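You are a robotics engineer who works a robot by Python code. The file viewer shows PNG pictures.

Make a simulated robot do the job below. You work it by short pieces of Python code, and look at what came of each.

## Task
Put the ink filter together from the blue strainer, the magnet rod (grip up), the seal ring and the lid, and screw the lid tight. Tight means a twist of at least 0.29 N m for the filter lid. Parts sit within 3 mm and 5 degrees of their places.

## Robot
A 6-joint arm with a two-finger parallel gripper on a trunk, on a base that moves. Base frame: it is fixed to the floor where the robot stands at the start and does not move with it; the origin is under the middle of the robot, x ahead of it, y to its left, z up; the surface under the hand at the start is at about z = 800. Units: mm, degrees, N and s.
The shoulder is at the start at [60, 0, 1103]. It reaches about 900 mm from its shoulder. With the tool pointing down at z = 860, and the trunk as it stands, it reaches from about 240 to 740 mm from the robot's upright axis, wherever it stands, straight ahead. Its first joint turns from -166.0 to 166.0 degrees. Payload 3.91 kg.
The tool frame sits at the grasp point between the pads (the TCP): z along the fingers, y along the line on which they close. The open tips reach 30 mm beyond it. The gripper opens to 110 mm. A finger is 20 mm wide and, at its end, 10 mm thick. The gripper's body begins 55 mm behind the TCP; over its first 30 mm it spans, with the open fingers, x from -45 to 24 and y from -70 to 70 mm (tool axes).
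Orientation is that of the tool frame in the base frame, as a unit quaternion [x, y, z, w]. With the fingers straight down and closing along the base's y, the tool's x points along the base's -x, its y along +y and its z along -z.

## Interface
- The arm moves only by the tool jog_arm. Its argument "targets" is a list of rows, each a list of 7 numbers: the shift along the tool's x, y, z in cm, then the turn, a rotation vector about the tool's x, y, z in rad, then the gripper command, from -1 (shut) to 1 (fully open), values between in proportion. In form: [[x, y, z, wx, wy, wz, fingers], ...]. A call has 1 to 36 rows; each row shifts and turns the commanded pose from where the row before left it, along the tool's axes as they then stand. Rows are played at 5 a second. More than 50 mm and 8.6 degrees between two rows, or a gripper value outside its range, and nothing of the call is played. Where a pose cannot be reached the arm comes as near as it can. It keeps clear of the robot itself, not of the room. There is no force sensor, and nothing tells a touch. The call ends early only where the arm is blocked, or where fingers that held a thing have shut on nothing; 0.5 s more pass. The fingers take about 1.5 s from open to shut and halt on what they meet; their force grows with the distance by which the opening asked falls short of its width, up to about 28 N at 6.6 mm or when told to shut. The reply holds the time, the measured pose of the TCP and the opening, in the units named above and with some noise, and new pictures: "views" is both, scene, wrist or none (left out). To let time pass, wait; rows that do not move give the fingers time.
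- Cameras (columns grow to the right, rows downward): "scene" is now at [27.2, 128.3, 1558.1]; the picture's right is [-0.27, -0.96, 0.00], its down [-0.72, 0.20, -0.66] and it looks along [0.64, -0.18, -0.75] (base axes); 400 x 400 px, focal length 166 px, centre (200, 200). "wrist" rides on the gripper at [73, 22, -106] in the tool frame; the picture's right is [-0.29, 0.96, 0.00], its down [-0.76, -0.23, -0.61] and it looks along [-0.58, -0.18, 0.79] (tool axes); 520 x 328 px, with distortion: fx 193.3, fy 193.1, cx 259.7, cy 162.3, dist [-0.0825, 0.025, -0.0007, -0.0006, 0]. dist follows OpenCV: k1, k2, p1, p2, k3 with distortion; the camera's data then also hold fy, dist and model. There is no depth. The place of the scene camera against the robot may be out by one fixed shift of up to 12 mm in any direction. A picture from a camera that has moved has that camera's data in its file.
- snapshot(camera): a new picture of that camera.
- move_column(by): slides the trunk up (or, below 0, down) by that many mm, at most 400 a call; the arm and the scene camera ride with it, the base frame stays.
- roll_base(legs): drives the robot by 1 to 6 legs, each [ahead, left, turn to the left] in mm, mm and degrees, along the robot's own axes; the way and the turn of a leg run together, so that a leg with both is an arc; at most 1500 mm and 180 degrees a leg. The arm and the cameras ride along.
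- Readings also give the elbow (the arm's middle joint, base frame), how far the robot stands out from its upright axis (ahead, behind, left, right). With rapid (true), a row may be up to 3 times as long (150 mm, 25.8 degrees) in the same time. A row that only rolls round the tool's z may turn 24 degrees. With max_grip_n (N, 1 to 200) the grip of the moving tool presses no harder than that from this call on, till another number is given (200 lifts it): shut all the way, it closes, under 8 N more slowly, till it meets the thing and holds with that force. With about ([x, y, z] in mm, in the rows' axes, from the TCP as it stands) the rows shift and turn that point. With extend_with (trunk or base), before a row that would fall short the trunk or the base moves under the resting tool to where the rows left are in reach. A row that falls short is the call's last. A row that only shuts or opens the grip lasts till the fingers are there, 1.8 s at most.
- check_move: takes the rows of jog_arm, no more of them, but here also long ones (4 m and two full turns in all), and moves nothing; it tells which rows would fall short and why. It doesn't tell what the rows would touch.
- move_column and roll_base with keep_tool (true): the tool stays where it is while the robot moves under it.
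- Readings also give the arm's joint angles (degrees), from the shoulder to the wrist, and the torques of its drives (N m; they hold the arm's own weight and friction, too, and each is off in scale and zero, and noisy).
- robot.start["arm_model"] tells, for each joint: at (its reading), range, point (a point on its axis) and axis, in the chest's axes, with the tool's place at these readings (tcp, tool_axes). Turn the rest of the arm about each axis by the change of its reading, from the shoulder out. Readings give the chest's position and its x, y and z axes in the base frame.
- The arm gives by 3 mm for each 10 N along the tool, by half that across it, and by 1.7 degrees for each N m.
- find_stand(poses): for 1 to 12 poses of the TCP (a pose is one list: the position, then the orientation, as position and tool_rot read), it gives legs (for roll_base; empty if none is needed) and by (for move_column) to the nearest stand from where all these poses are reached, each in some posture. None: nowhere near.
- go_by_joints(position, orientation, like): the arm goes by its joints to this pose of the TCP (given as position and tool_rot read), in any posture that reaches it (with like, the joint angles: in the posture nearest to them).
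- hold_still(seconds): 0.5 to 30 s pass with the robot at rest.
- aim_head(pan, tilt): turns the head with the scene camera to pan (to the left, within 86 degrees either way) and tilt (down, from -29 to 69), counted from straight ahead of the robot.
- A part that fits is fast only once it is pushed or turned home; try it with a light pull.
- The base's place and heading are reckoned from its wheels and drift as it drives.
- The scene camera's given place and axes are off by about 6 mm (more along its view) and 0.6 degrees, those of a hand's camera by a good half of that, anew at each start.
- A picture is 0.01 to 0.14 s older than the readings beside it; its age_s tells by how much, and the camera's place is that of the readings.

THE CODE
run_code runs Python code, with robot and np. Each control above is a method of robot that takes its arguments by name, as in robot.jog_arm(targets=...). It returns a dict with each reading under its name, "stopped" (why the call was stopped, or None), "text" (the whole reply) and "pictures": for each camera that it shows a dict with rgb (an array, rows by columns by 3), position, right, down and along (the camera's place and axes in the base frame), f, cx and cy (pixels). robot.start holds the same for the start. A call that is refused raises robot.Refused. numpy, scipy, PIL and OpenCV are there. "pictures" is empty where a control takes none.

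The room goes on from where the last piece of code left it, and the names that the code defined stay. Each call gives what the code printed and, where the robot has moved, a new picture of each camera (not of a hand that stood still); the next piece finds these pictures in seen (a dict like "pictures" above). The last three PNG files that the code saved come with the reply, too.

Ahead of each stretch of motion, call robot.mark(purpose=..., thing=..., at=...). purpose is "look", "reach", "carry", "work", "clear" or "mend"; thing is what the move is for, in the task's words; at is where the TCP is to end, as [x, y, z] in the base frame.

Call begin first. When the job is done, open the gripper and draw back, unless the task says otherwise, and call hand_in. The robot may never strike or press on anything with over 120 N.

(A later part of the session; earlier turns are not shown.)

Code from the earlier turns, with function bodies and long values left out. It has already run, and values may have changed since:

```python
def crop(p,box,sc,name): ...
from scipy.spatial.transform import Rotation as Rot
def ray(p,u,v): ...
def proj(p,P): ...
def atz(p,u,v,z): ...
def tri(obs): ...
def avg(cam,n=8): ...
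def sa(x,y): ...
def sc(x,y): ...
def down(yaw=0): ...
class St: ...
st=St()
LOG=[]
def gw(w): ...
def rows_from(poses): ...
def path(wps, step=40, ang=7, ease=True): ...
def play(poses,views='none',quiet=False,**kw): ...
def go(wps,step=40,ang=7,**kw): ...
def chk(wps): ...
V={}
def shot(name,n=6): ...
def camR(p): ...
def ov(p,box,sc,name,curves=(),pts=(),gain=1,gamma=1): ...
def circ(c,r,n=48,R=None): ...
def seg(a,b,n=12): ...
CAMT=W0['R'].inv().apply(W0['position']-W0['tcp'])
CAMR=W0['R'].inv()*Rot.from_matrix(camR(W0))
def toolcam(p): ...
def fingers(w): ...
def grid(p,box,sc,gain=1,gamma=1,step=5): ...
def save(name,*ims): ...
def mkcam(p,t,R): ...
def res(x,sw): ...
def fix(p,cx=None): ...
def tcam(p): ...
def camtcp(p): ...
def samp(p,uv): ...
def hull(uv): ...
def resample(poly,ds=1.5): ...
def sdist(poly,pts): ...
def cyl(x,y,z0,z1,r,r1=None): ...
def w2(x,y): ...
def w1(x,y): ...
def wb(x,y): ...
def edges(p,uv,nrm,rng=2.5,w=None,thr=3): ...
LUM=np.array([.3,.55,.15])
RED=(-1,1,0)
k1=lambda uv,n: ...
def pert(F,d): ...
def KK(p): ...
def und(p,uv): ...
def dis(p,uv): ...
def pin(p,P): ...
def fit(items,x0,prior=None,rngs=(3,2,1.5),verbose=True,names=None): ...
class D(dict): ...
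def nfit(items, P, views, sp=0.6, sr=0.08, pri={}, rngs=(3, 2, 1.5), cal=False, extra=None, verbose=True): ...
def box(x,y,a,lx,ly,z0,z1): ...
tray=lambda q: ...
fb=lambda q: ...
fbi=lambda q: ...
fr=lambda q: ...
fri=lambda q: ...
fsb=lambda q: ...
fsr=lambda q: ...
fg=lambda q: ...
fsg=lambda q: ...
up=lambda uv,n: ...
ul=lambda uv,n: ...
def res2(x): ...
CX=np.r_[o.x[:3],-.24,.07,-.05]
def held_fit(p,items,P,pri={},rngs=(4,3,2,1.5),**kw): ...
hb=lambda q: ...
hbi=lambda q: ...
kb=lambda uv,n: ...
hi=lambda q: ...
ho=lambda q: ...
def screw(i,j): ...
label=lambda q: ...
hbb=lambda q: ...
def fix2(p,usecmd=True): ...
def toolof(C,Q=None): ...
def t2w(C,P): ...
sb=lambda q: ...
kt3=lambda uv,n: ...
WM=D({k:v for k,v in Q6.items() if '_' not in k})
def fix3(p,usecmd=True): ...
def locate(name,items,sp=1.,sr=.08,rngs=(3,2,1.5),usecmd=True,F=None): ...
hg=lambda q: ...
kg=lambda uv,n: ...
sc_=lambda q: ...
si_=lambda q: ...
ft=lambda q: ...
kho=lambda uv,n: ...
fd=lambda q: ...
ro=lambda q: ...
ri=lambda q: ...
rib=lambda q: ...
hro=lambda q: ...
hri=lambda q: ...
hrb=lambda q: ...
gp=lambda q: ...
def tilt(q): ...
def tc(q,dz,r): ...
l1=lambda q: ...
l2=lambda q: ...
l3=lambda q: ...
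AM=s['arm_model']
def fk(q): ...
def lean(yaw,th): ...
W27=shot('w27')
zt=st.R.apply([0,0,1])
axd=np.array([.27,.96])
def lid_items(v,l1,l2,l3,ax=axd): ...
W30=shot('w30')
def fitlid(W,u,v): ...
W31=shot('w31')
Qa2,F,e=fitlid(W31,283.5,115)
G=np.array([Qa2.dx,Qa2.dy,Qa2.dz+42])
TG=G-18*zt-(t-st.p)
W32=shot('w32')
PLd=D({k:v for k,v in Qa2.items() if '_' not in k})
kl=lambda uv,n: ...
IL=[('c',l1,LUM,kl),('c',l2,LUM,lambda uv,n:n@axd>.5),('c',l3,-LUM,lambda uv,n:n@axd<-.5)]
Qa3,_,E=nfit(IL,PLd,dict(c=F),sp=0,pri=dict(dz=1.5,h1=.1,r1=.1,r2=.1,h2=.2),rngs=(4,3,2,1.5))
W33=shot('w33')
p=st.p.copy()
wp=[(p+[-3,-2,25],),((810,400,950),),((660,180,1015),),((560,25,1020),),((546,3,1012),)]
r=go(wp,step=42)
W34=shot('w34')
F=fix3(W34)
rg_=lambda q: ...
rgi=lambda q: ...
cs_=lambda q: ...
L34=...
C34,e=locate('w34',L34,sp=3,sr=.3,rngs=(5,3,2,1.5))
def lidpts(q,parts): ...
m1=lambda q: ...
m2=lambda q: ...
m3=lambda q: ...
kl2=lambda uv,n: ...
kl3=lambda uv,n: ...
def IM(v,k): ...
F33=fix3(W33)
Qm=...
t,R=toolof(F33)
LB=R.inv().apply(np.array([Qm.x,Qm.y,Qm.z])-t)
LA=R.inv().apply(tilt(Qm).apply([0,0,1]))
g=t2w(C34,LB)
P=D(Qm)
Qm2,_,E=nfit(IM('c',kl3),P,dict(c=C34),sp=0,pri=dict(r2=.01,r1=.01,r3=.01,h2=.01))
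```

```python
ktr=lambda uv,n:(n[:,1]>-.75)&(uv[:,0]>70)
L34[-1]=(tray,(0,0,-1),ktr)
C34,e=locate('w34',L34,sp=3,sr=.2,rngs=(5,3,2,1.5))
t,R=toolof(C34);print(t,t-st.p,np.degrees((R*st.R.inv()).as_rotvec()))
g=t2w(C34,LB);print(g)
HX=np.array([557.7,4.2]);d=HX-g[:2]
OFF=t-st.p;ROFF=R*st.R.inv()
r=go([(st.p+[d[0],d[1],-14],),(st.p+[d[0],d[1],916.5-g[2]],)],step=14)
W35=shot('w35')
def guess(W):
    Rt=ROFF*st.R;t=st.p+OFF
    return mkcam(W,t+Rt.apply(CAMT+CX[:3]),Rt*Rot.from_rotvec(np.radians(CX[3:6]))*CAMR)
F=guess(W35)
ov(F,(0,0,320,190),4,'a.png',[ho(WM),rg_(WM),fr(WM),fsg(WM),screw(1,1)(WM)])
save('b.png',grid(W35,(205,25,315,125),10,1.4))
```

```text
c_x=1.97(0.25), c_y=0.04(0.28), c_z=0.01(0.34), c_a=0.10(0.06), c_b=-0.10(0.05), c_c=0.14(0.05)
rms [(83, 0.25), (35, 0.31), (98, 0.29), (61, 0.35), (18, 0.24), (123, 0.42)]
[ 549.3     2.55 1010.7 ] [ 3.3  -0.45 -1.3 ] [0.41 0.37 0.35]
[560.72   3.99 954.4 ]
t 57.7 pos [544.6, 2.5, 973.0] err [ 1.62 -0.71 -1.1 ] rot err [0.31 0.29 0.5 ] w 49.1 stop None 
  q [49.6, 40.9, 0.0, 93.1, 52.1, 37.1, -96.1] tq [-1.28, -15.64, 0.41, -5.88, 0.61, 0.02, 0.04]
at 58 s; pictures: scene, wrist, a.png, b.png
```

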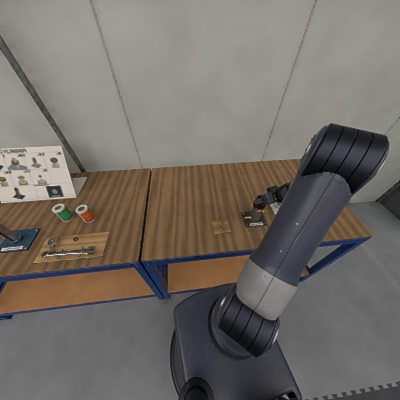

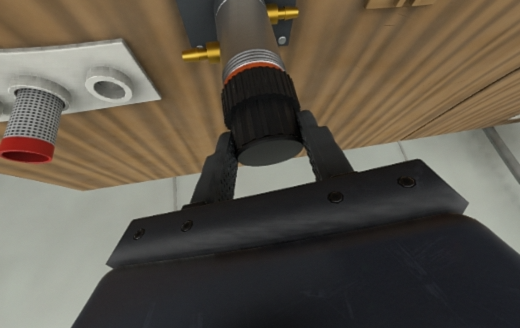

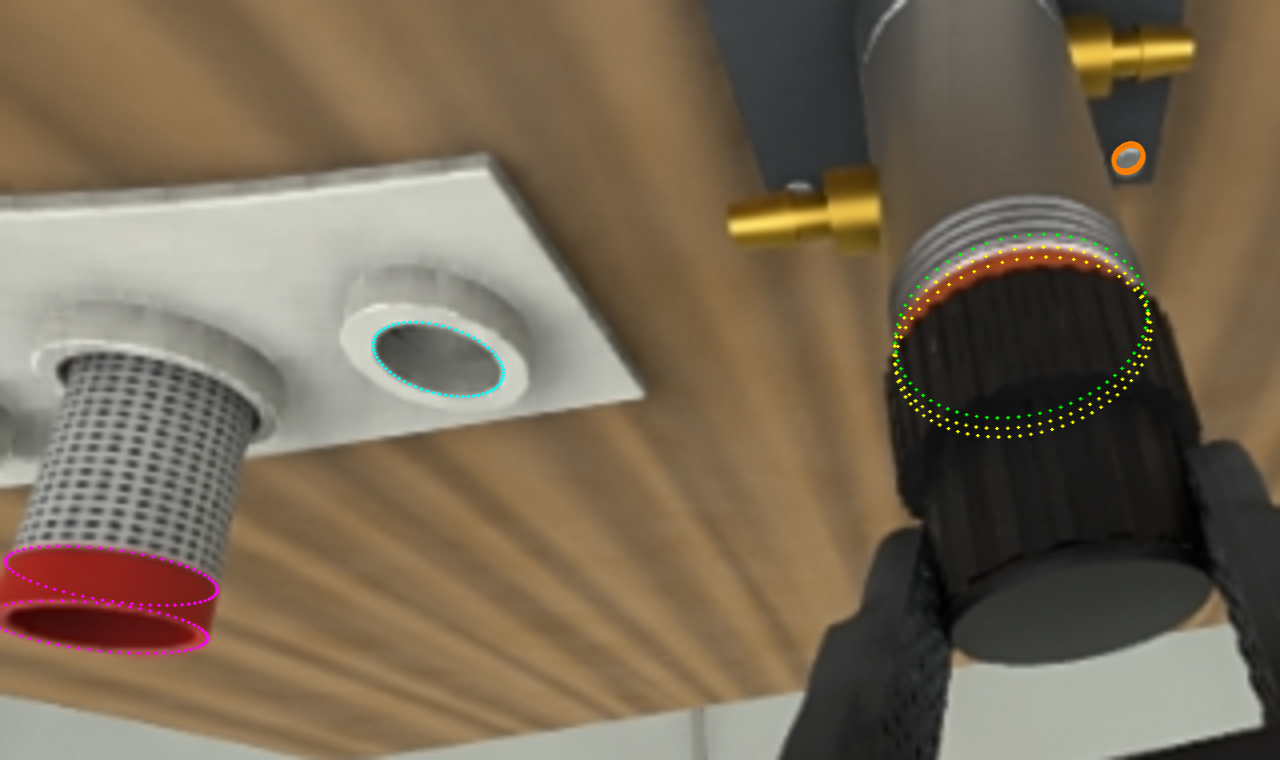

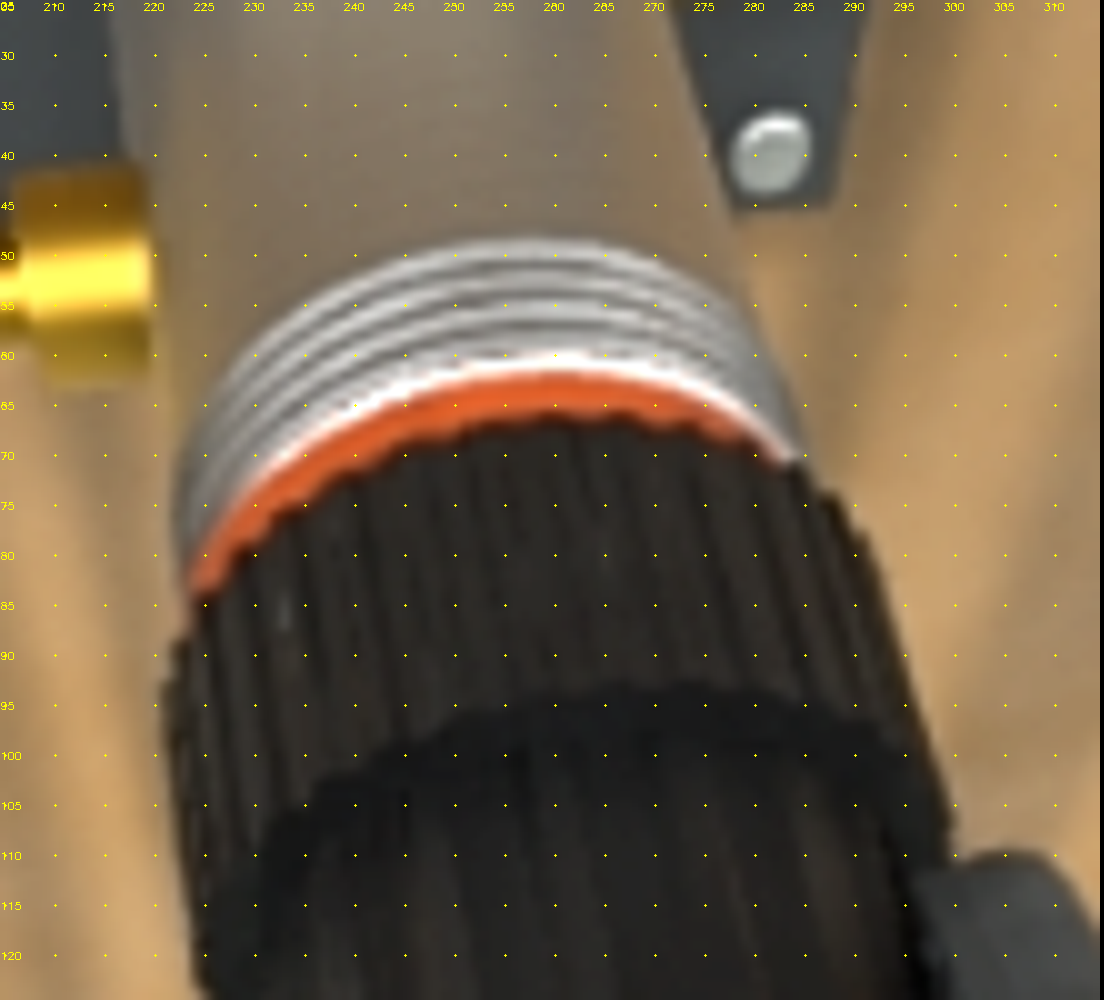

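```python
L35=[(rg_,RED,lambda uv,n:(n@axd<-.45)&(uv[:,0]<279)),(fr,RED,None),(fsg,LUM,None),(screw(1,1),-LUM,None),(tray,(0,0,-1),lambda uv,n:(n[:,1]>.3)&(uv[:,0]>66)&((uv[:,0]<106)|(uv[:,0]>133)))]
C35,e=locate('w35',L35,sp=.7,sr=.08,rngs=(3,2,1.5),F=guess(W35))
t,R=toolof(C35);print(t,t-st.p,np.degrees((R*st.R.inv()).as_rotvec()),'lid',t2w(C35,LB))
def sub(f,k): return lambda q:f(D(q,x=q['x'+k],y=q['y'+k],a=0,b=0))
kl0=lambda uv,n:n@axd<.1
IT_=[(v,sub(f,k),w,kk) for v,k,kf in[('p','1',kl0),('q','2',kl0),('r','2',kl0),('s','2',kl2),('t','3',kl2)] for (_,f,w,kk) in (IM(v,kf) if v in 'st' else IM(v,kf)[:2])]
P=dict(x1=938,y1=420.5,x2=889.6,y2=502.6,x3=890.1,y3=502.9,z=800.4,r1=29.03,h2=52.36,r3=23.17)
Qj,Cj,E=nfit(IT_,P,dict(p=fix3(W27,False),q=fix3(W30,False),r=fix3(W31,False),s=fix3(W32,False),t=fix3(W33,False)),sp=.6,sr=.1,pri=dict(z=.6))
t,R=toolof(Cj['t']);LB2=R.inv().apply(np.array([Qj.x3,Qj.y3,Qj.z])-t);print(LB,LB2,t2w(C35,LB2))
for W in(W34,W35): print(toolof(fix3(W,False))[0])
print(toolof(C34)[0],toolof(C35)[0])
```

```text
c_x=0.10(0.24), c_y=0.09(0.24), c_z=0.09(0.25), c_a=0.01(0.05), c_b=0.12(0.05), c_c=0.02(0.04)
rms [(45, 0.21), (84, 0.28), (60, 0.36), (17, 0.36), (51, 0.16)]
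[546.28   2.89 972.64] [ 3.3  -0.32 -1.46] [0.42 0.5  0.36] lid [557.58   4.33 916.32]
x1=939.58(1.51), y1=420.99(0.90), x2=890.45(0.75), y2=503.31(0.39), x3=890.54(0.88), y3=503.79(0.65), z=799.93(0.54), r1=29.11(0.15), h2=52.54(0.26), r3=23.24(0.13), p_x=0.00(0.60), p_y=0.00(0.60), p_z=-0.28(0.55), p_a=-0.00(0.10), p_b=0.04(0.09), p_c=-0.00(0.10), q_x=-0.13(0.40), q_y=-0.00(0.42), q_z=-0.16(0.38), q_a=0.01(0.10), q_b=0.02(0.09), q_c=-0.00(0.10), r_x=-0.11(0.40), r_y=0.01(0.42), r_z=-0.21(0.38), r_a=0.00(0.10), r_b=0.03(0.09), r_c=0.00(0.10), s_x=0.24(0.39), s_y=-0.01(0.41), s_z=0.69(0.32), s_a=0.01(0.08), s_b=-0.06(0.08), s_c=-0.00(0.10), t_x=0.00(0.60), t_y=0.00(0.60), t_z=0.43(0.32), t_a=0.03(0.08), t_b=-0.05(0.09), t_c=0.00(0.10)
rms [(46, 0.12), (19, 0.15), (93, 0.34), (34, 0.24), (93, 0.34), (34, 0.24), (97, 0.32), (41, 0.28), (47, 0.11), (97, 0.32), (43, 0.31), (47, 0.13)]
[22.56 -0.22 52.85] [22.44 -0.25 53.29] [557.93   4.35 916.02]
[ 548.12    1.83 1009.6 ]
[545.     1.62 971.4 ]
[ 549.3     2.55 1010.7 ] [546.28   2.89 972.64]
at 58 s; pictures: none, as the robot has not moved
```

```python
LB=(LB+LB2)/2
def lidcheck(name,show=True):
    global OFF,ROFF
    W=shot(name)
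    C,e=locate(name,L35[1:],sp=1.5,sr=.15,rngs=(4,3,2,1.5),F=guess(W))
    t,R=toolof(C);g=t2w(C,LB);print('tcp',t,'dev',t-st.p-OFF,np.degrees((R*st.R.inv()*ROFF.inv()).as_rotvec()),'lid',g)
    P=D(Qm);P.update(x=g[0],y=g[1],z=g[2],r1=29.07,h2=52.45,r3=23.2)
    Q,_,E=nfit(IM('c',kl2),P,dict(c=C),sp=0,pri=dict(r2=.01,r1=.01,r3=.01,h2=.01))
    if show: save('b.png',grid(W,(205,25,315,125),9,1.4))
    return C,Q
t,R=toolof(C35);OFF=t-st.p;ROFF=R*st.R.inv()
p=st.p+[0,-.15,0]
r=play([(p+[0,0,-z],st.R,-1.) for z in(2.5,5,7.5,10.5)])
C36,Q36=lidcheck('w36')
```

```text
t 59.0 pos [545.1, 3.2, 964.6] err [2.12 0.14 1.  ] rot err [ 0.32 -0.08  0.5 ] w 49.2 stop None 
  q [49.7, 42.2, 0.0, 93.2, 54.1, 36.5, -98.5] tq [-0.1, -13.42, 1.0, -4.01, 0.18, -0.44, -0.08]
c_x=0.49(0.44), c_y=-0.17(0.56), c_z=0.57(0.44), c_a=0.04(0.09), c_b=-0.19(0.08), c_c=0.10(0.09)
rms [(79, 0.3), (61, 0.35), (17, 0.45), (50, 0.16)]
tcp [546.93   2.8  963.09] dev [0.64 0.07 0.95] [ 0.04 -0.19  0.1 ] lid [558.58   4.32 906.65]
x=556.81(0.17), y=4.27(0.10), z=907.35(0.13), a=0.71(0.23), b=1.24(0.18), r1=29.07(0.01), h2=52.45(0.01), r3=23.20(0.01), r2=24.50(0.01)
rms [(98, 0.45), (44, 0.61), (42, 0.54)]
at 59 s; pictures: scene, wrist, b.png
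```

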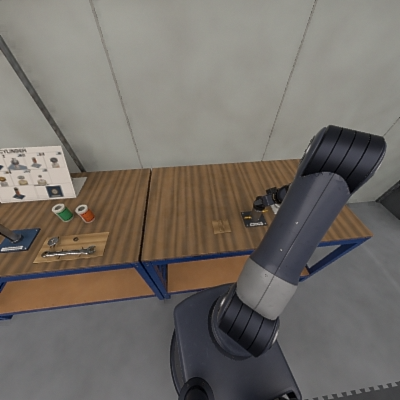

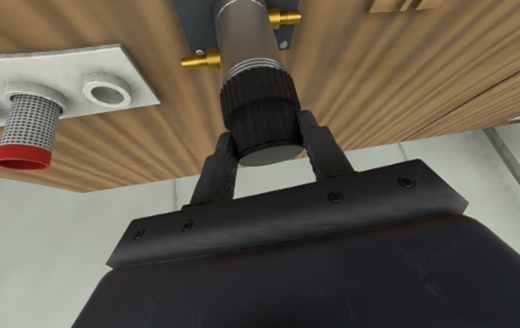

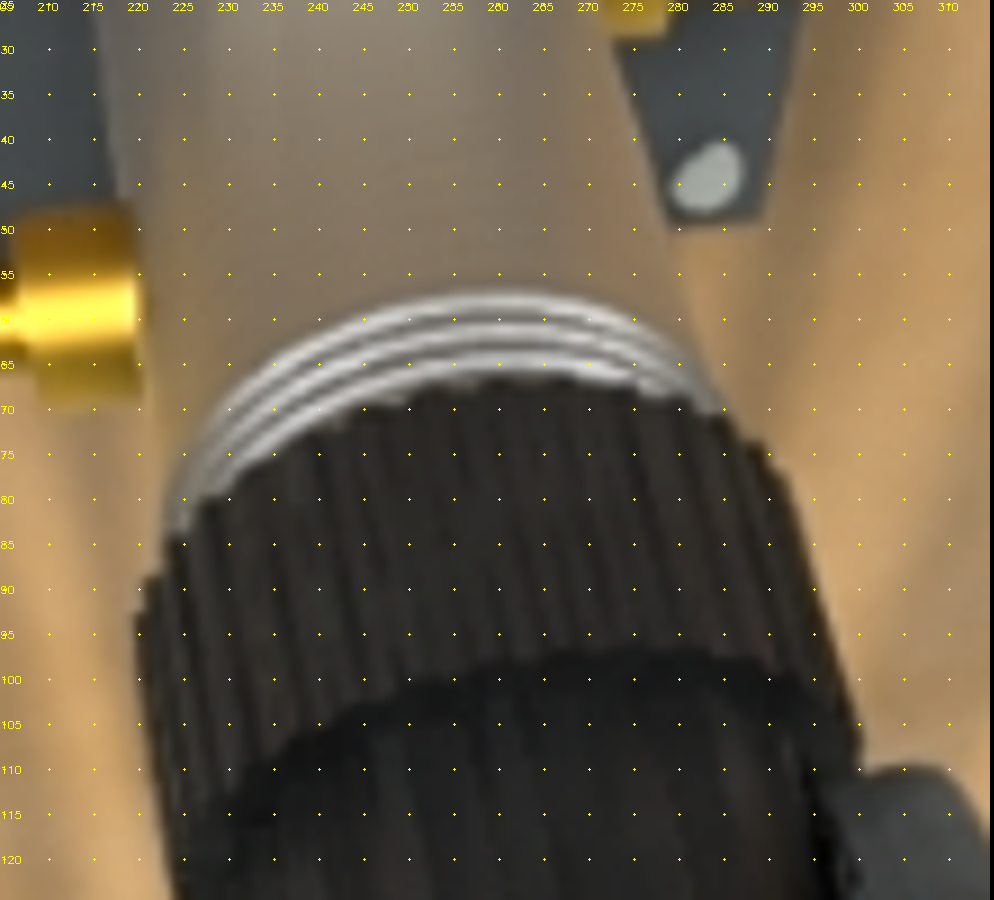

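```python
def lidfit(C,P,rngs=(3,3,2,2,1.5,1.5),name='a.png'):
    Q,_,E=nfit(IM('c',kl2),P,dict(c=C),sp=0,pri=dict(r2=.01,r1=.01,r3=.01,h2=.01),rngs=rngs)
    ov(C,(190,45,350,190),7,name,[m1(Q),m3(Q)],E['c'],gain=2);return Q
Q36=lidfit(C36,Q36)
g=t2w(C35,LB);Q35=lidfit(C35,D(Q36,x=g[0],y=g[1],z=g[2],a=0,b=0),name='b.png')
```

```text
x=556.81(0.17), y=4.28(0.10), z=907.34(0.13), a=0.73(0.24), b=1.25(0.18), r1=29.07(0.01), h2=52.45(0.01), r3=23.20(0.01), r2=24.50(0.01)
rms [(98, 0.45), (44, 0.6), (41, 0.54)]
x=557.58(0.16), y=4.32(0.08), z=916.03(0.11), a=-0.02(0.16), b=0.36(0.14), r1=29.07(0.01), h2=52.45(0.01), r3=23.20(0.01), r2=24.50(0.01)
rms [(96, 0.34), (45, 0.28), (47, 0.12)]
at 59 s; pictures: a.png, b.png
```

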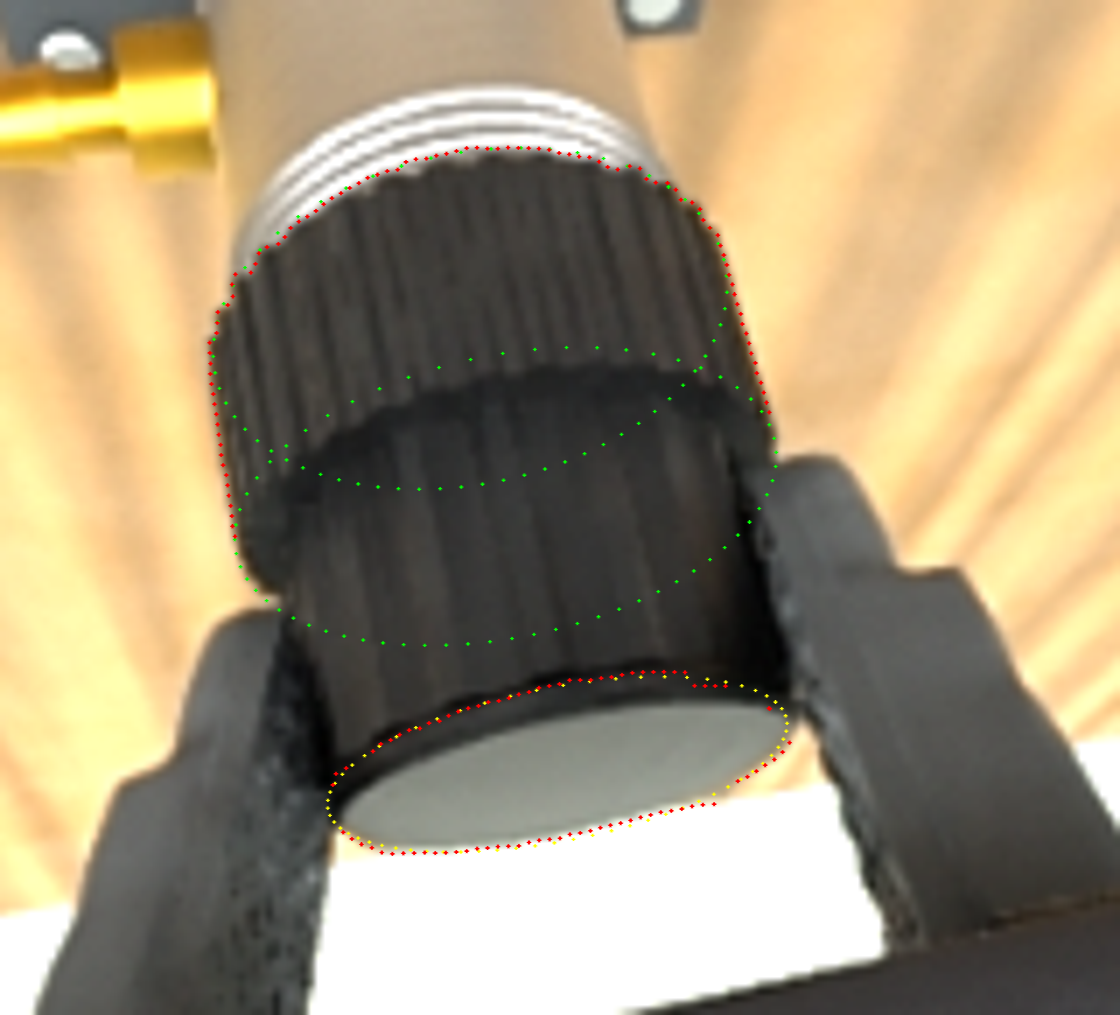

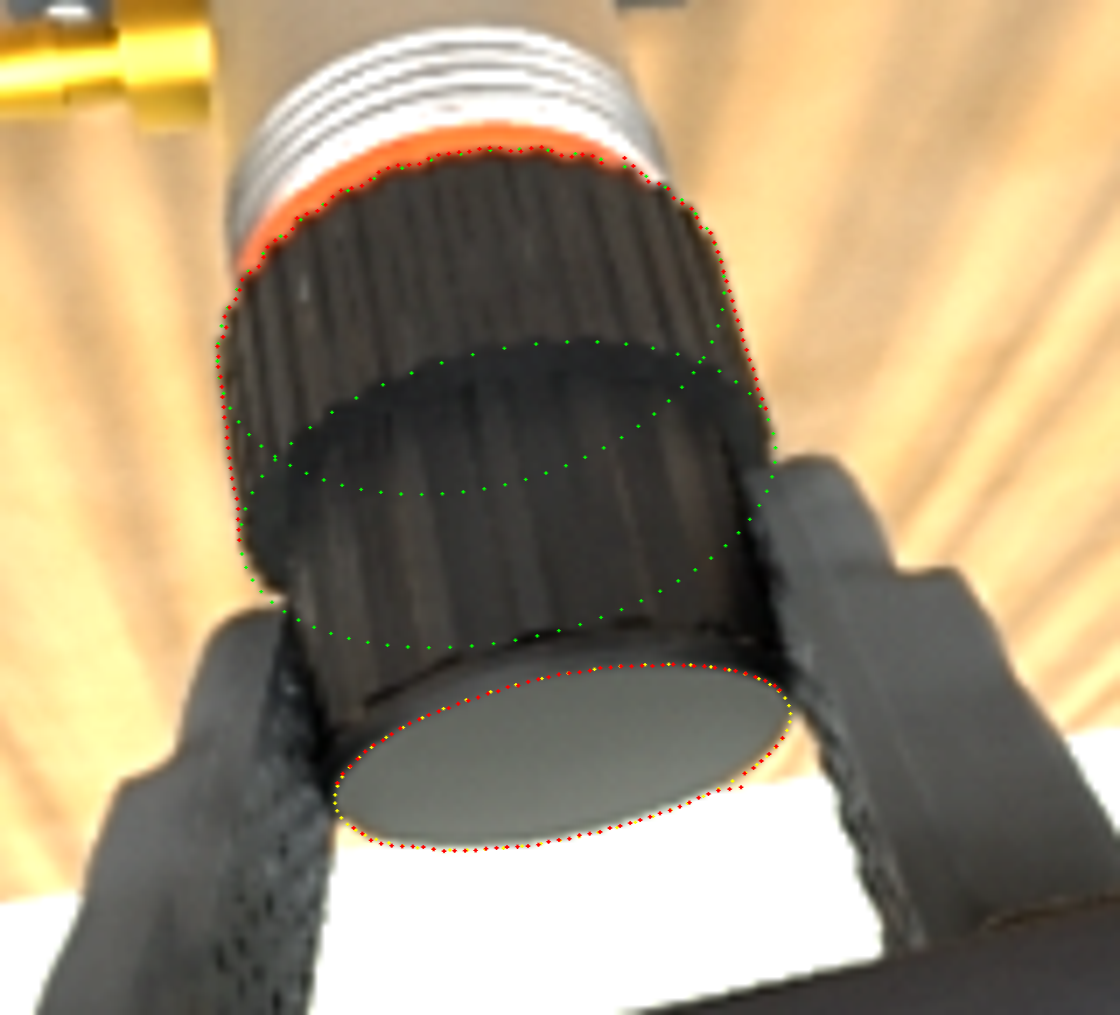

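```python
Q36=lidfit(C36,D(Q36,x=554.3,z=908.2,b=6))
for Q in(Q35,Q36):
    T=tilt(Q);c=np.array([Q.x,Q.y,Q.z])
    print('near',c+T.apply([-27,0,0]),'far',c+T.apply([27,0,0]),'left',c+T.apply([0,27,0]),'right',c+T.apply([0,-27,0]),'grip',c+T.apply([0,0,40]))
for C,Q in((C35,Q35),(C36,Q36)):
    t,R=toolof(C);T=tilt(Q);c=np.array([Q.x,Q.y,Q.z]);print([R.inv().apply(c+T.apply([0,0,h])-t) for h in(0,26,40,52)])
S3=avg('scene');save('b.png',grid(S3,(235,180,295,235),16,1.5,step=10))
```

```text
x=554.49(0.17), y=4.07(0.09), z=908.28(0.11), a=-0.21(0.16), b=5.31(0.15), r1=29.07(0.01), h2=52.45(0.01), r3=23.20(0.01), r2=24.50(0.01)
rms [(98, 0.61), (42, 0.29), (47, 0.13)]
near [530.58   4.32 916.2 ] far [584.58   4.32 915.86] left [557.58  31.32 916.02] right [557.58 -22.68 916.04] grip [557.84   4.34 956.03]
near [527.61   4.08 910.78] far [581.38   4.07 905.79] left [554.49  31.07 908.19] right [554.5  -22.93 908.38] grip [558.19   4.22 948.11]
[array([22.73, -0.23, 53.08]), array([ 7.85, -0.03, 31.76]), array([-0.17,  0.08, 20.28]), array([-7.03,  0.17, 10.44])]
[array([24.94, -0.02, 49.4 ]), array([ 8.21,  0.03, 29.49]), array([-0.79,  0.06, 18.77]), array([-8.51,  0.09,  9.59])]
at 59 s; pictures: a.png, b.png
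```

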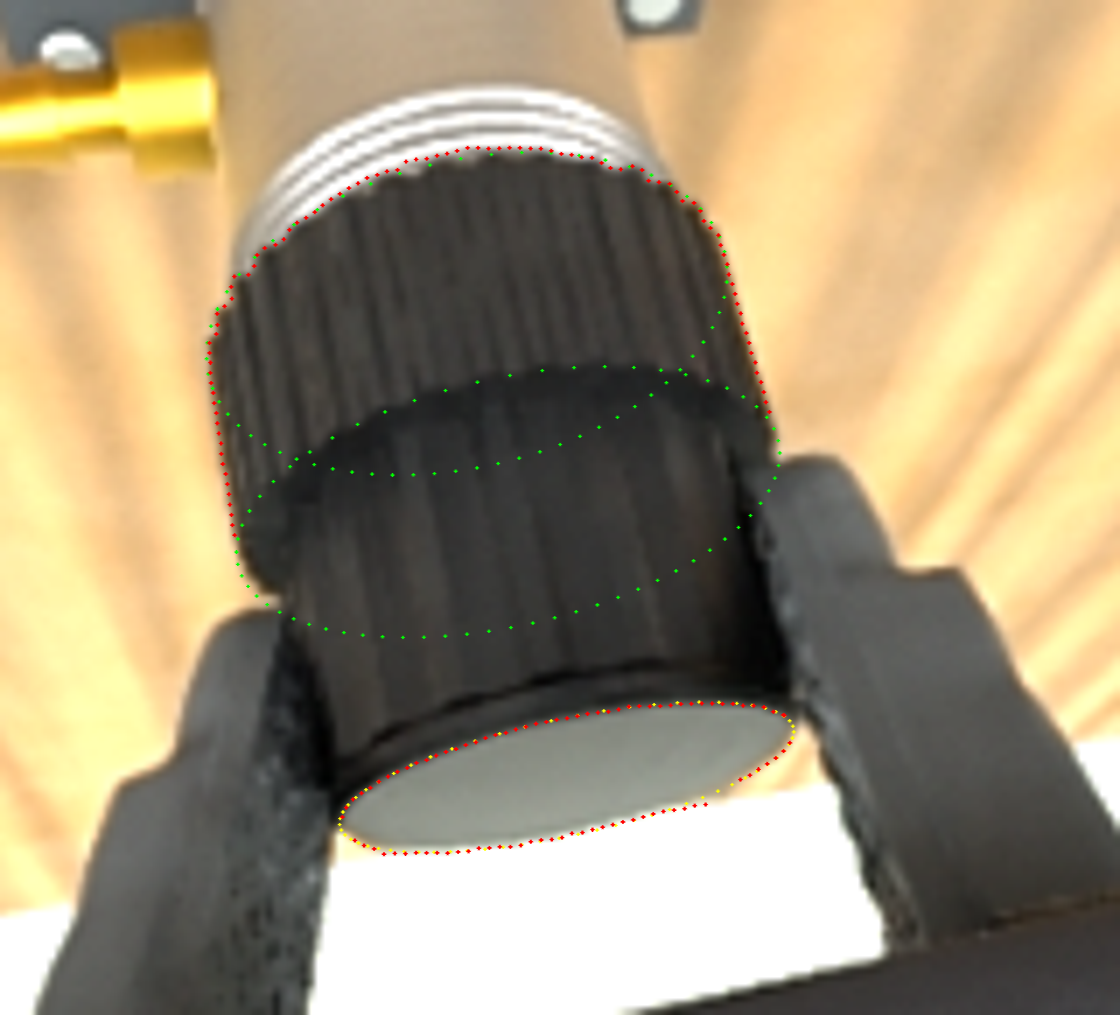

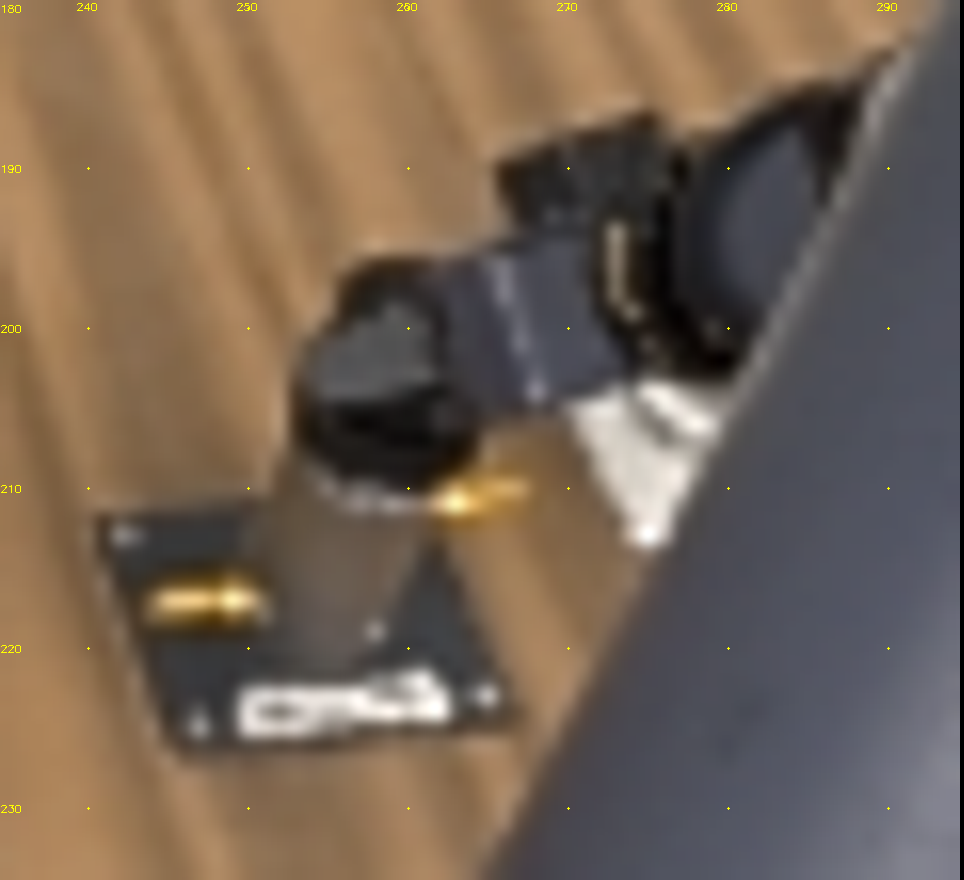

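```python
def jac(q,pt_tool):
    T=np.eye(4);A=[];Pp=[]
    for i in range(7):
        a=np.array(AM['axis'][i]);p=np.array(AM['point'][i])
        if not a.any(): continue
        A.append(T[:3,:3]@a);Pp.append(T[:3,:3]@p+T[:3,3])
        R=Rot.from_rotvec(a/np.linalg.norm(a)*np.radians(q[i]-AM['at'][i])).as_matrix()
        M=np.eye(4);M[:3,:3]=R;M[:3,3]=p-R@p;T=T@M
    t,R=fk(q);c=t+R@pt_tool
    return np.array([np.r_[np.cross(a,(c-p)/1000),a] for a,p in zip(A,Pp)])
def force(r,refs,pt):
    J=jac(r['joint angles'],pt);d=(np.array(r['joint torques'])-np.mean([x['joint torques'] for x in refs],0))[[0,1,3,4,5,6]]
    w=1/np.array([.5,.7,.5,.1,.1,.08]);A=-J[:,:3]*w[:,None]
    f=np.linalg.lstsq(A,d*w,rcond=None)[0];print('F',f,'sd',np.sqrt(np.diag(np.linalg.inv(A.T@A))),'res',A@f-d*w)
force(LOG[-1][2],[LOG[-2][2]],LB)
save('a.png',grid(V['w35'],(212,50,312,125),6,2.5,step=10),grid(V['w36'],(212,50,312,125),6,2.5,step=10))
# table height from the tray's lower edge and the plate's lower edge
ov(C35,(60,25,170,110),10,'b.png',[seg(*[Rot.from_euler('z',WM.ta,degrees=True).apply([-WM.tl/2,y,0])+[WM.tx,WM.ty,z] for y in(60,WM.tw/2)],20) for z in(804.05,801,798)])
```

```text
F [1.08 1.35 4.74] sd [0.99 0.36 1.29] res [-0.57  0.18 -1.35 -0.87  0.1   1.16]
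at 59 s; pictures: a.png, b.png
```

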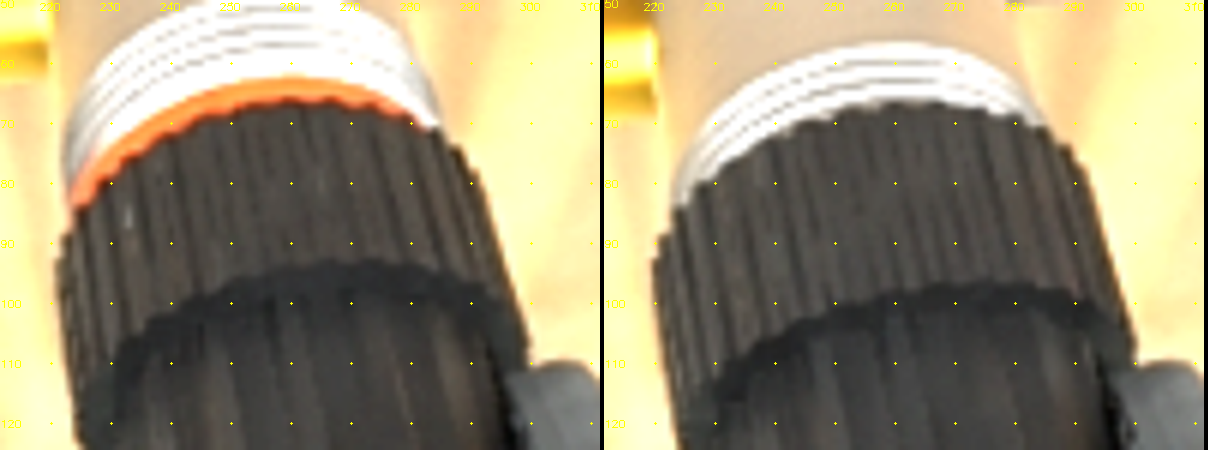

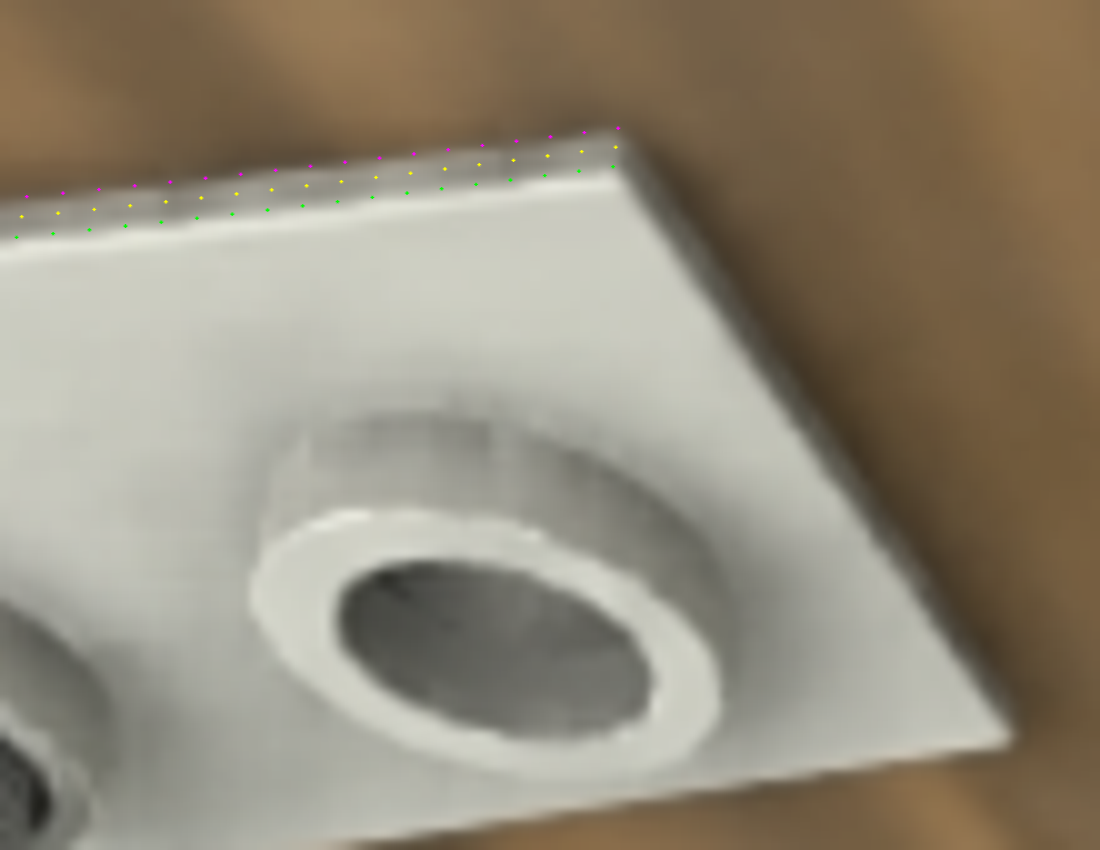

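```python
m1=lambda q:lidpts(q,[(0,q.r1),(23.7,q.r1)])
DIM=dict(r1=29.97,h2=54.08,r3=23.92,r2=25.)
c=C36['position']+1.031*(np.array([Q36.x,Q36.y,Q36.z])-C36['position'])
Q36=lidfit(C36,D(Q36,x=c[0],y=c[1],z=c[2],**DIM),rngs=(2,1.5))
def grasp(C,Q):
    t,R=toolof(C);return R.inv().apply(np.array([Q.x,Q.y,Q.z])-t),R.inv().apply(tilt(Q).apply([0,0,1]))
LB,LA=grasp(C36,Q36);print(LB,LA)
def lidcheck(name,show=True):
    W=shot(name)
    C,e=locate(name,L35[1:],sp=1.5,sr=.15,rngs=(4,3,2,1.5),F=guess(W))
    t,R=toolof(C);g=t2w(C,LB);a=R.apply(LA);print('tcp',t,'dev',t-st.p-OFF,np.degrees((R*st.R.inv()*ROFF.inv()).as_rotvec()),'lid pred',g,np.degrees([-a[1],a[0]]))
    Q=lidfit(C,D(x=g[0],y=g[1],z=g[2],a=-np.degrees(a[1]),b=np.degrees(a[0]),**DIM),rngs=(3,2,1.5))
    return C,Q
Ra=ROFF*st.R;a=Ra.apply(LA);dv=np.cross(a,[0,0,1]);dv*=np.arcsin(np.linalg.norm(dv))/np.linalg.norm(dv)
b0=st.p+OFF+Ra.apply(LB);print('unloaded bottom',b0,np.degrees(dv))
b1=np.array([557.6,4.25,906.5])
ps=[]
for f in(.2,.5,.8,1):
    Rn=Rot.from_rotvec(dv*f)*Ra;b=b0+(b1-b0)*f
    ps.append((b-Rn.apply(LB)-OFF,ROFF.inv()*Rn,-1.))
robot.mark(purpose='mend',thing='lid',at=[round(float(x),1) for x in ps[-1][0]])
r=play(ps)
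C37,Q37=lidcheck('w37')
force(r,[LOG[-3][2]],LB)
```

```text
x=558.35(0.18), y=4.03(0.09), z=905.23(0.11), a=-0.22(0.16), b=5.30(0.15), r1=29.97(0.01), h2=54.08(0.01), r3=23.92(0.01), r2=25.00(0.01)
rms [(98, 0.61), (42, 0.29), (47, 0.13)]
[23.53 -0.51 54.09] [-0.64  0.   -0.77]
unloaded bottom [557.52   3.9  904.24] [ 0.25 -5.49  0.  ]
t 60.1 pos [539.8, 3.2, 964.9] err [2.22 0.05 0.39] rot err [ 0.03 -0.03  0.36] w 49.3 stop None 
  q [51.8, 42.3, 0.0, 96.1, 66.0, 37.0, -111.6] tq [-0.71, -15.57, 0.78, -4.81, 0.79, 0.24, -0.08]
c_x=0.23(0.43), c_y=-1.04(0.55), c_z=0.50(0.43), c_a=-0.11(0.08), c_b=-0.06(0.08), c_c=0.11(0.09)
rms [(79, 0.27), (63, 0.42), (18, 0.25), (48, 0.13)]
tcp [541.15   1.96 963.68] dev [ 0.27 -0.87  0.63] [-0.11 -0.06  0.11] lid pred [557.93   3.31 907.15] [-0.11 -0.06]
x=558.24(0.17), y=3.31(0.09), z=907.03(0.09), a=-0.12(0.16), b=-0.05(0.15), r1=29.97(0.01), h2=54.08(0.01), r3=23.92(0.01), r2=25.00(0.01)
rms [(98, 0.38), (45, 0.12), (46, 0.13)]
F [ 0.4  -0.68 -0.97] sd [1.11 0.37 1.28] res [-1.44 -0.58 -1.93 -1.64 -0.2   1.71]
at 60 s; pictures: scene, wrist, a.png
```

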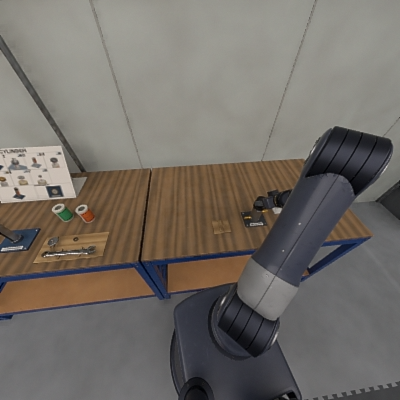

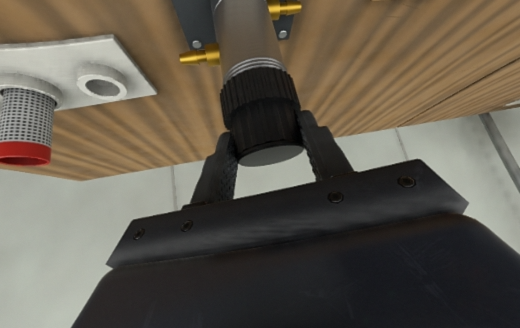

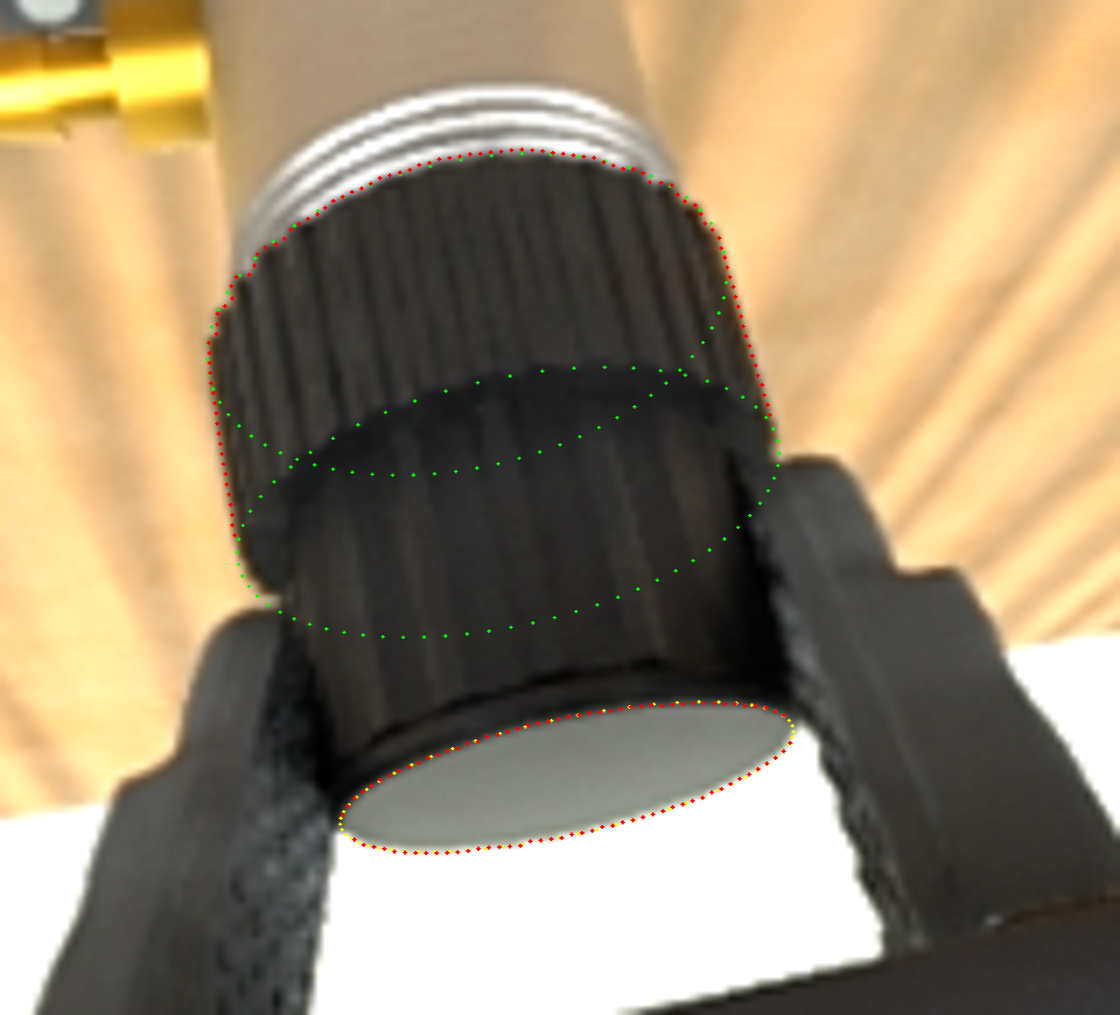

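```python
th_=lambda q:circ((q.hx2,q.hy2,q.thz),q.thr,96)
kth=lambda uv,n:n@axd<-.35
Qt,_,E=nfit([(v,th_,-LUM,kth) for v in 'ab'],dict(hx2=557.67,hy2=4.34,thz=895.5,thr=26.5),dict(a=C34,b=C35),sp=0,pri=dict(hx2=.2,hy2=.2),rngs=(2,1.5,1))
WM.update(Qt)
L35.append((th_,-LUM,kth))
for nm,C0,Q0 in(('w36',C36,Q36),('w37',C37,Q37)):
    C,e=locate(nm,L35[1:],sp=1.5,sr=.15,rngs=(1.5,1),F=C0);Q=lidfit(C,Q0,rngs=(2,1.5))
C37,Q37=C,Q
ov(C,(205,25,315,125),9,'b.png',[th_(WM)],e)
```

```text
hx2=557.65(0.19), hy2=4.27(0.11), thz=897.61(0.40), thr=27.34(0.26)
rms [(45, 0.36), (42, 0.22)]
c_x=-0.09(0.32), c_y=-0.02(0.35), c_z=0.18(0.34), c_a=0.03(0.07), c_b=-0.01(0.06), c_c=0.00(0.07)
rms [(79, 0.28), (61, 0.33), (17, 0.47), (50, 0.14), (41, 0.13)]
x=558.26(0.18), y=4.09(0.09), z=905.43(0.11), a=-0.17(0.16), b=5.29(0.15), r1=29.97(0.01), h2=54.08(0.01), r3=23.92(0.01), r2=25.00(0.01)
rms [(98, 0.61), (42, 0.29), (47, 0.13)]
c_x=0.21(0.35), c_y=0.41(0.35), c_z=0.29(0.31), c_a=0.00(0.06), c_b=0.05(0.06), c_c=-0.06(0.07)
rms [(79, 0.28), (63, 0.39), (18, 0.4), (48, 0.13), (43, 0.13)]
x=558.37(0.17), y=3.59(0.09), z=907.21(0.09), a=-0.12(0.16), b=0.01(0.15), r1=29.97(0.01), h2=54.08(0.01), r3=23.92(0.01), r2=25.00(0.01)
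rms [(98, 0.38), (45, 0.11), (46, 0.13)]
at 60 s; pictures: a.png, b.png
```

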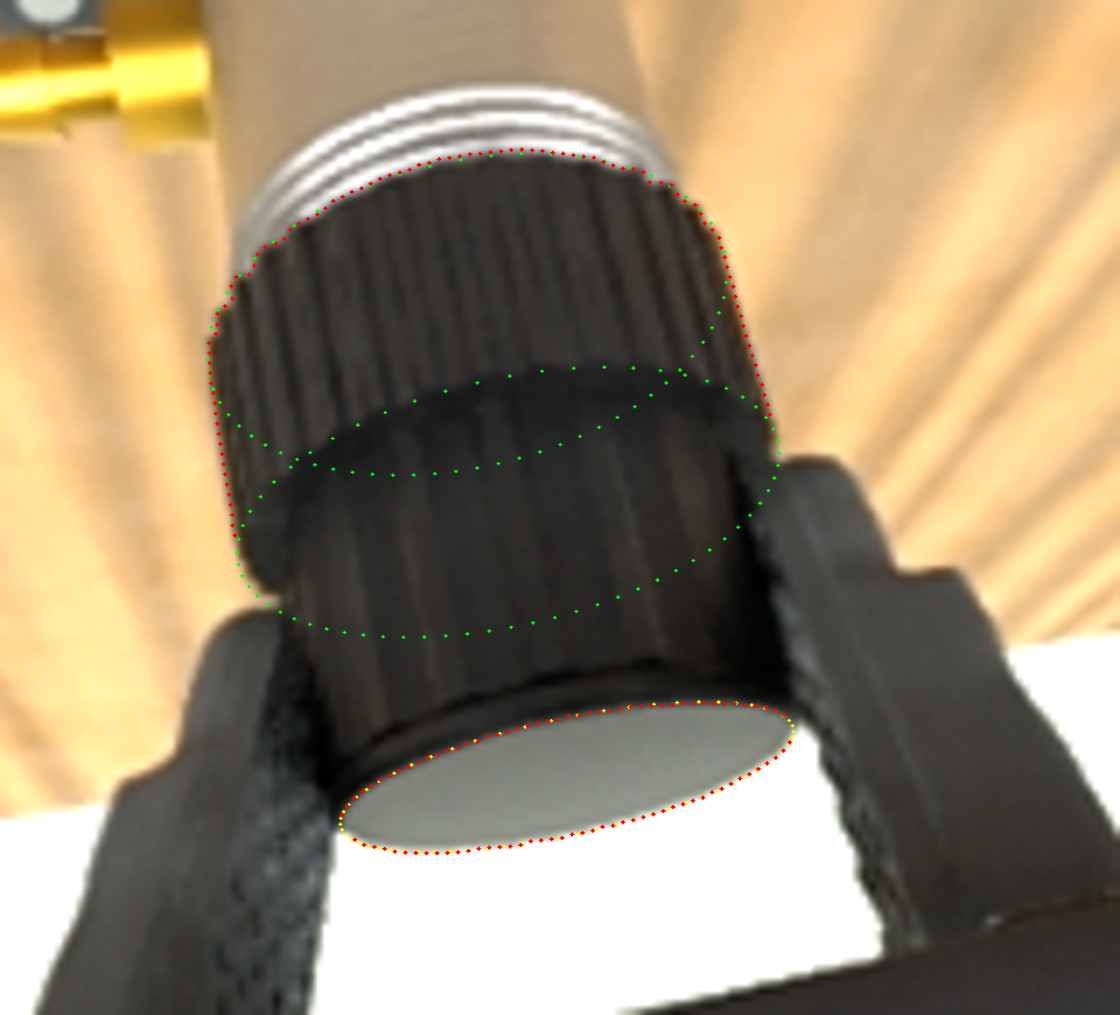

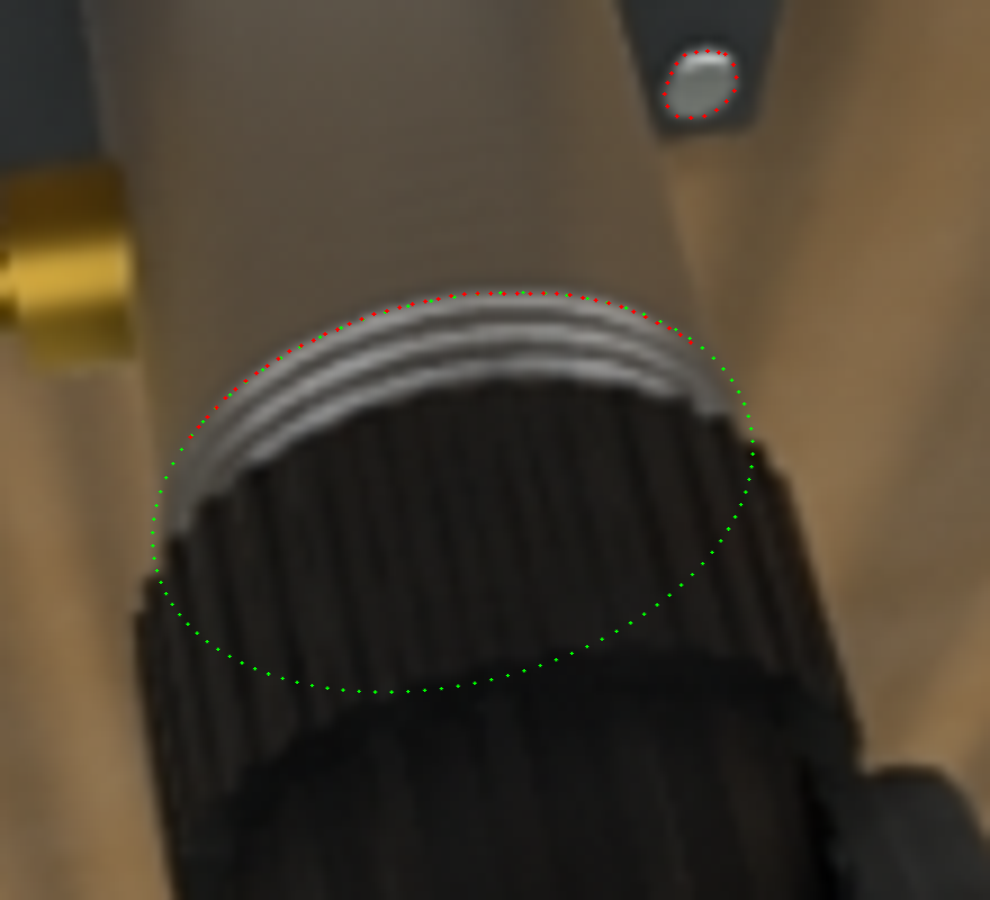

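```python
LB,LA=grasp(C37,Q37);rfree=r
p=st.p+[-.9,.5,0]
robot.mark(purpose='carry',thing='lid',at=[round(float(x),1) for x in p+[0,0,-7]])
r=play([(p+[0,0,-z],st.R,-1.) for z in(0,1.5,3,4.5)])
C38,Q38=lidcheck('w38')
force(r,[rfree],LB)
```

```text
t 61.1 pos [540.4, 2.0, 962.7] err [ 3.72 -1.65  2.69] rot err [ 0.13 -0.28  0.14] w 49.3 stop None 
  q [51.9, 42.7, 0.0, 96.3, 67.0, 36.9, -112.7] tq [-0.47, -12.21, 0.92, -2.16, -0.12, 0.25, -0.08]
c_x=-1.19(0.39), c_y=-0.87(0.39), c_z=-0.52(0.34), c_a=-0.34(0.07), c_b=-0.65(0.07), c_c=0.21(0.08)
rms [(80, 0.41), (62, 0.5), (18, 1.01), (48, 0.2), (41, 0.37)]
tcp [539.16   2.72 959.42] dev [-0.82 -0.61  0.87] [-0.34 -0.65  0.21] lid pred [556.81   3.86 902.94] [-0.36 -0.63]
x=557.17(0.19), y=4.13(0.10), z=902.61(0.09), a=-0.14(0.17), b=0.03(0.15), r1=29.97(0.01), h2=54.08(0.01), r3=23.92(0.01), r2=25.00(0.01)
rms [(97, 0.57), (45, 0.09), (45, 0.12)]
F [ 3.18 -1.83  5.04] sd [1.12 0.38 1.29] res [ 0.04 -0.21  0.81  0.52 -0.24  0.68]
at 61 s; pictures: scene, wrist, a.png
```

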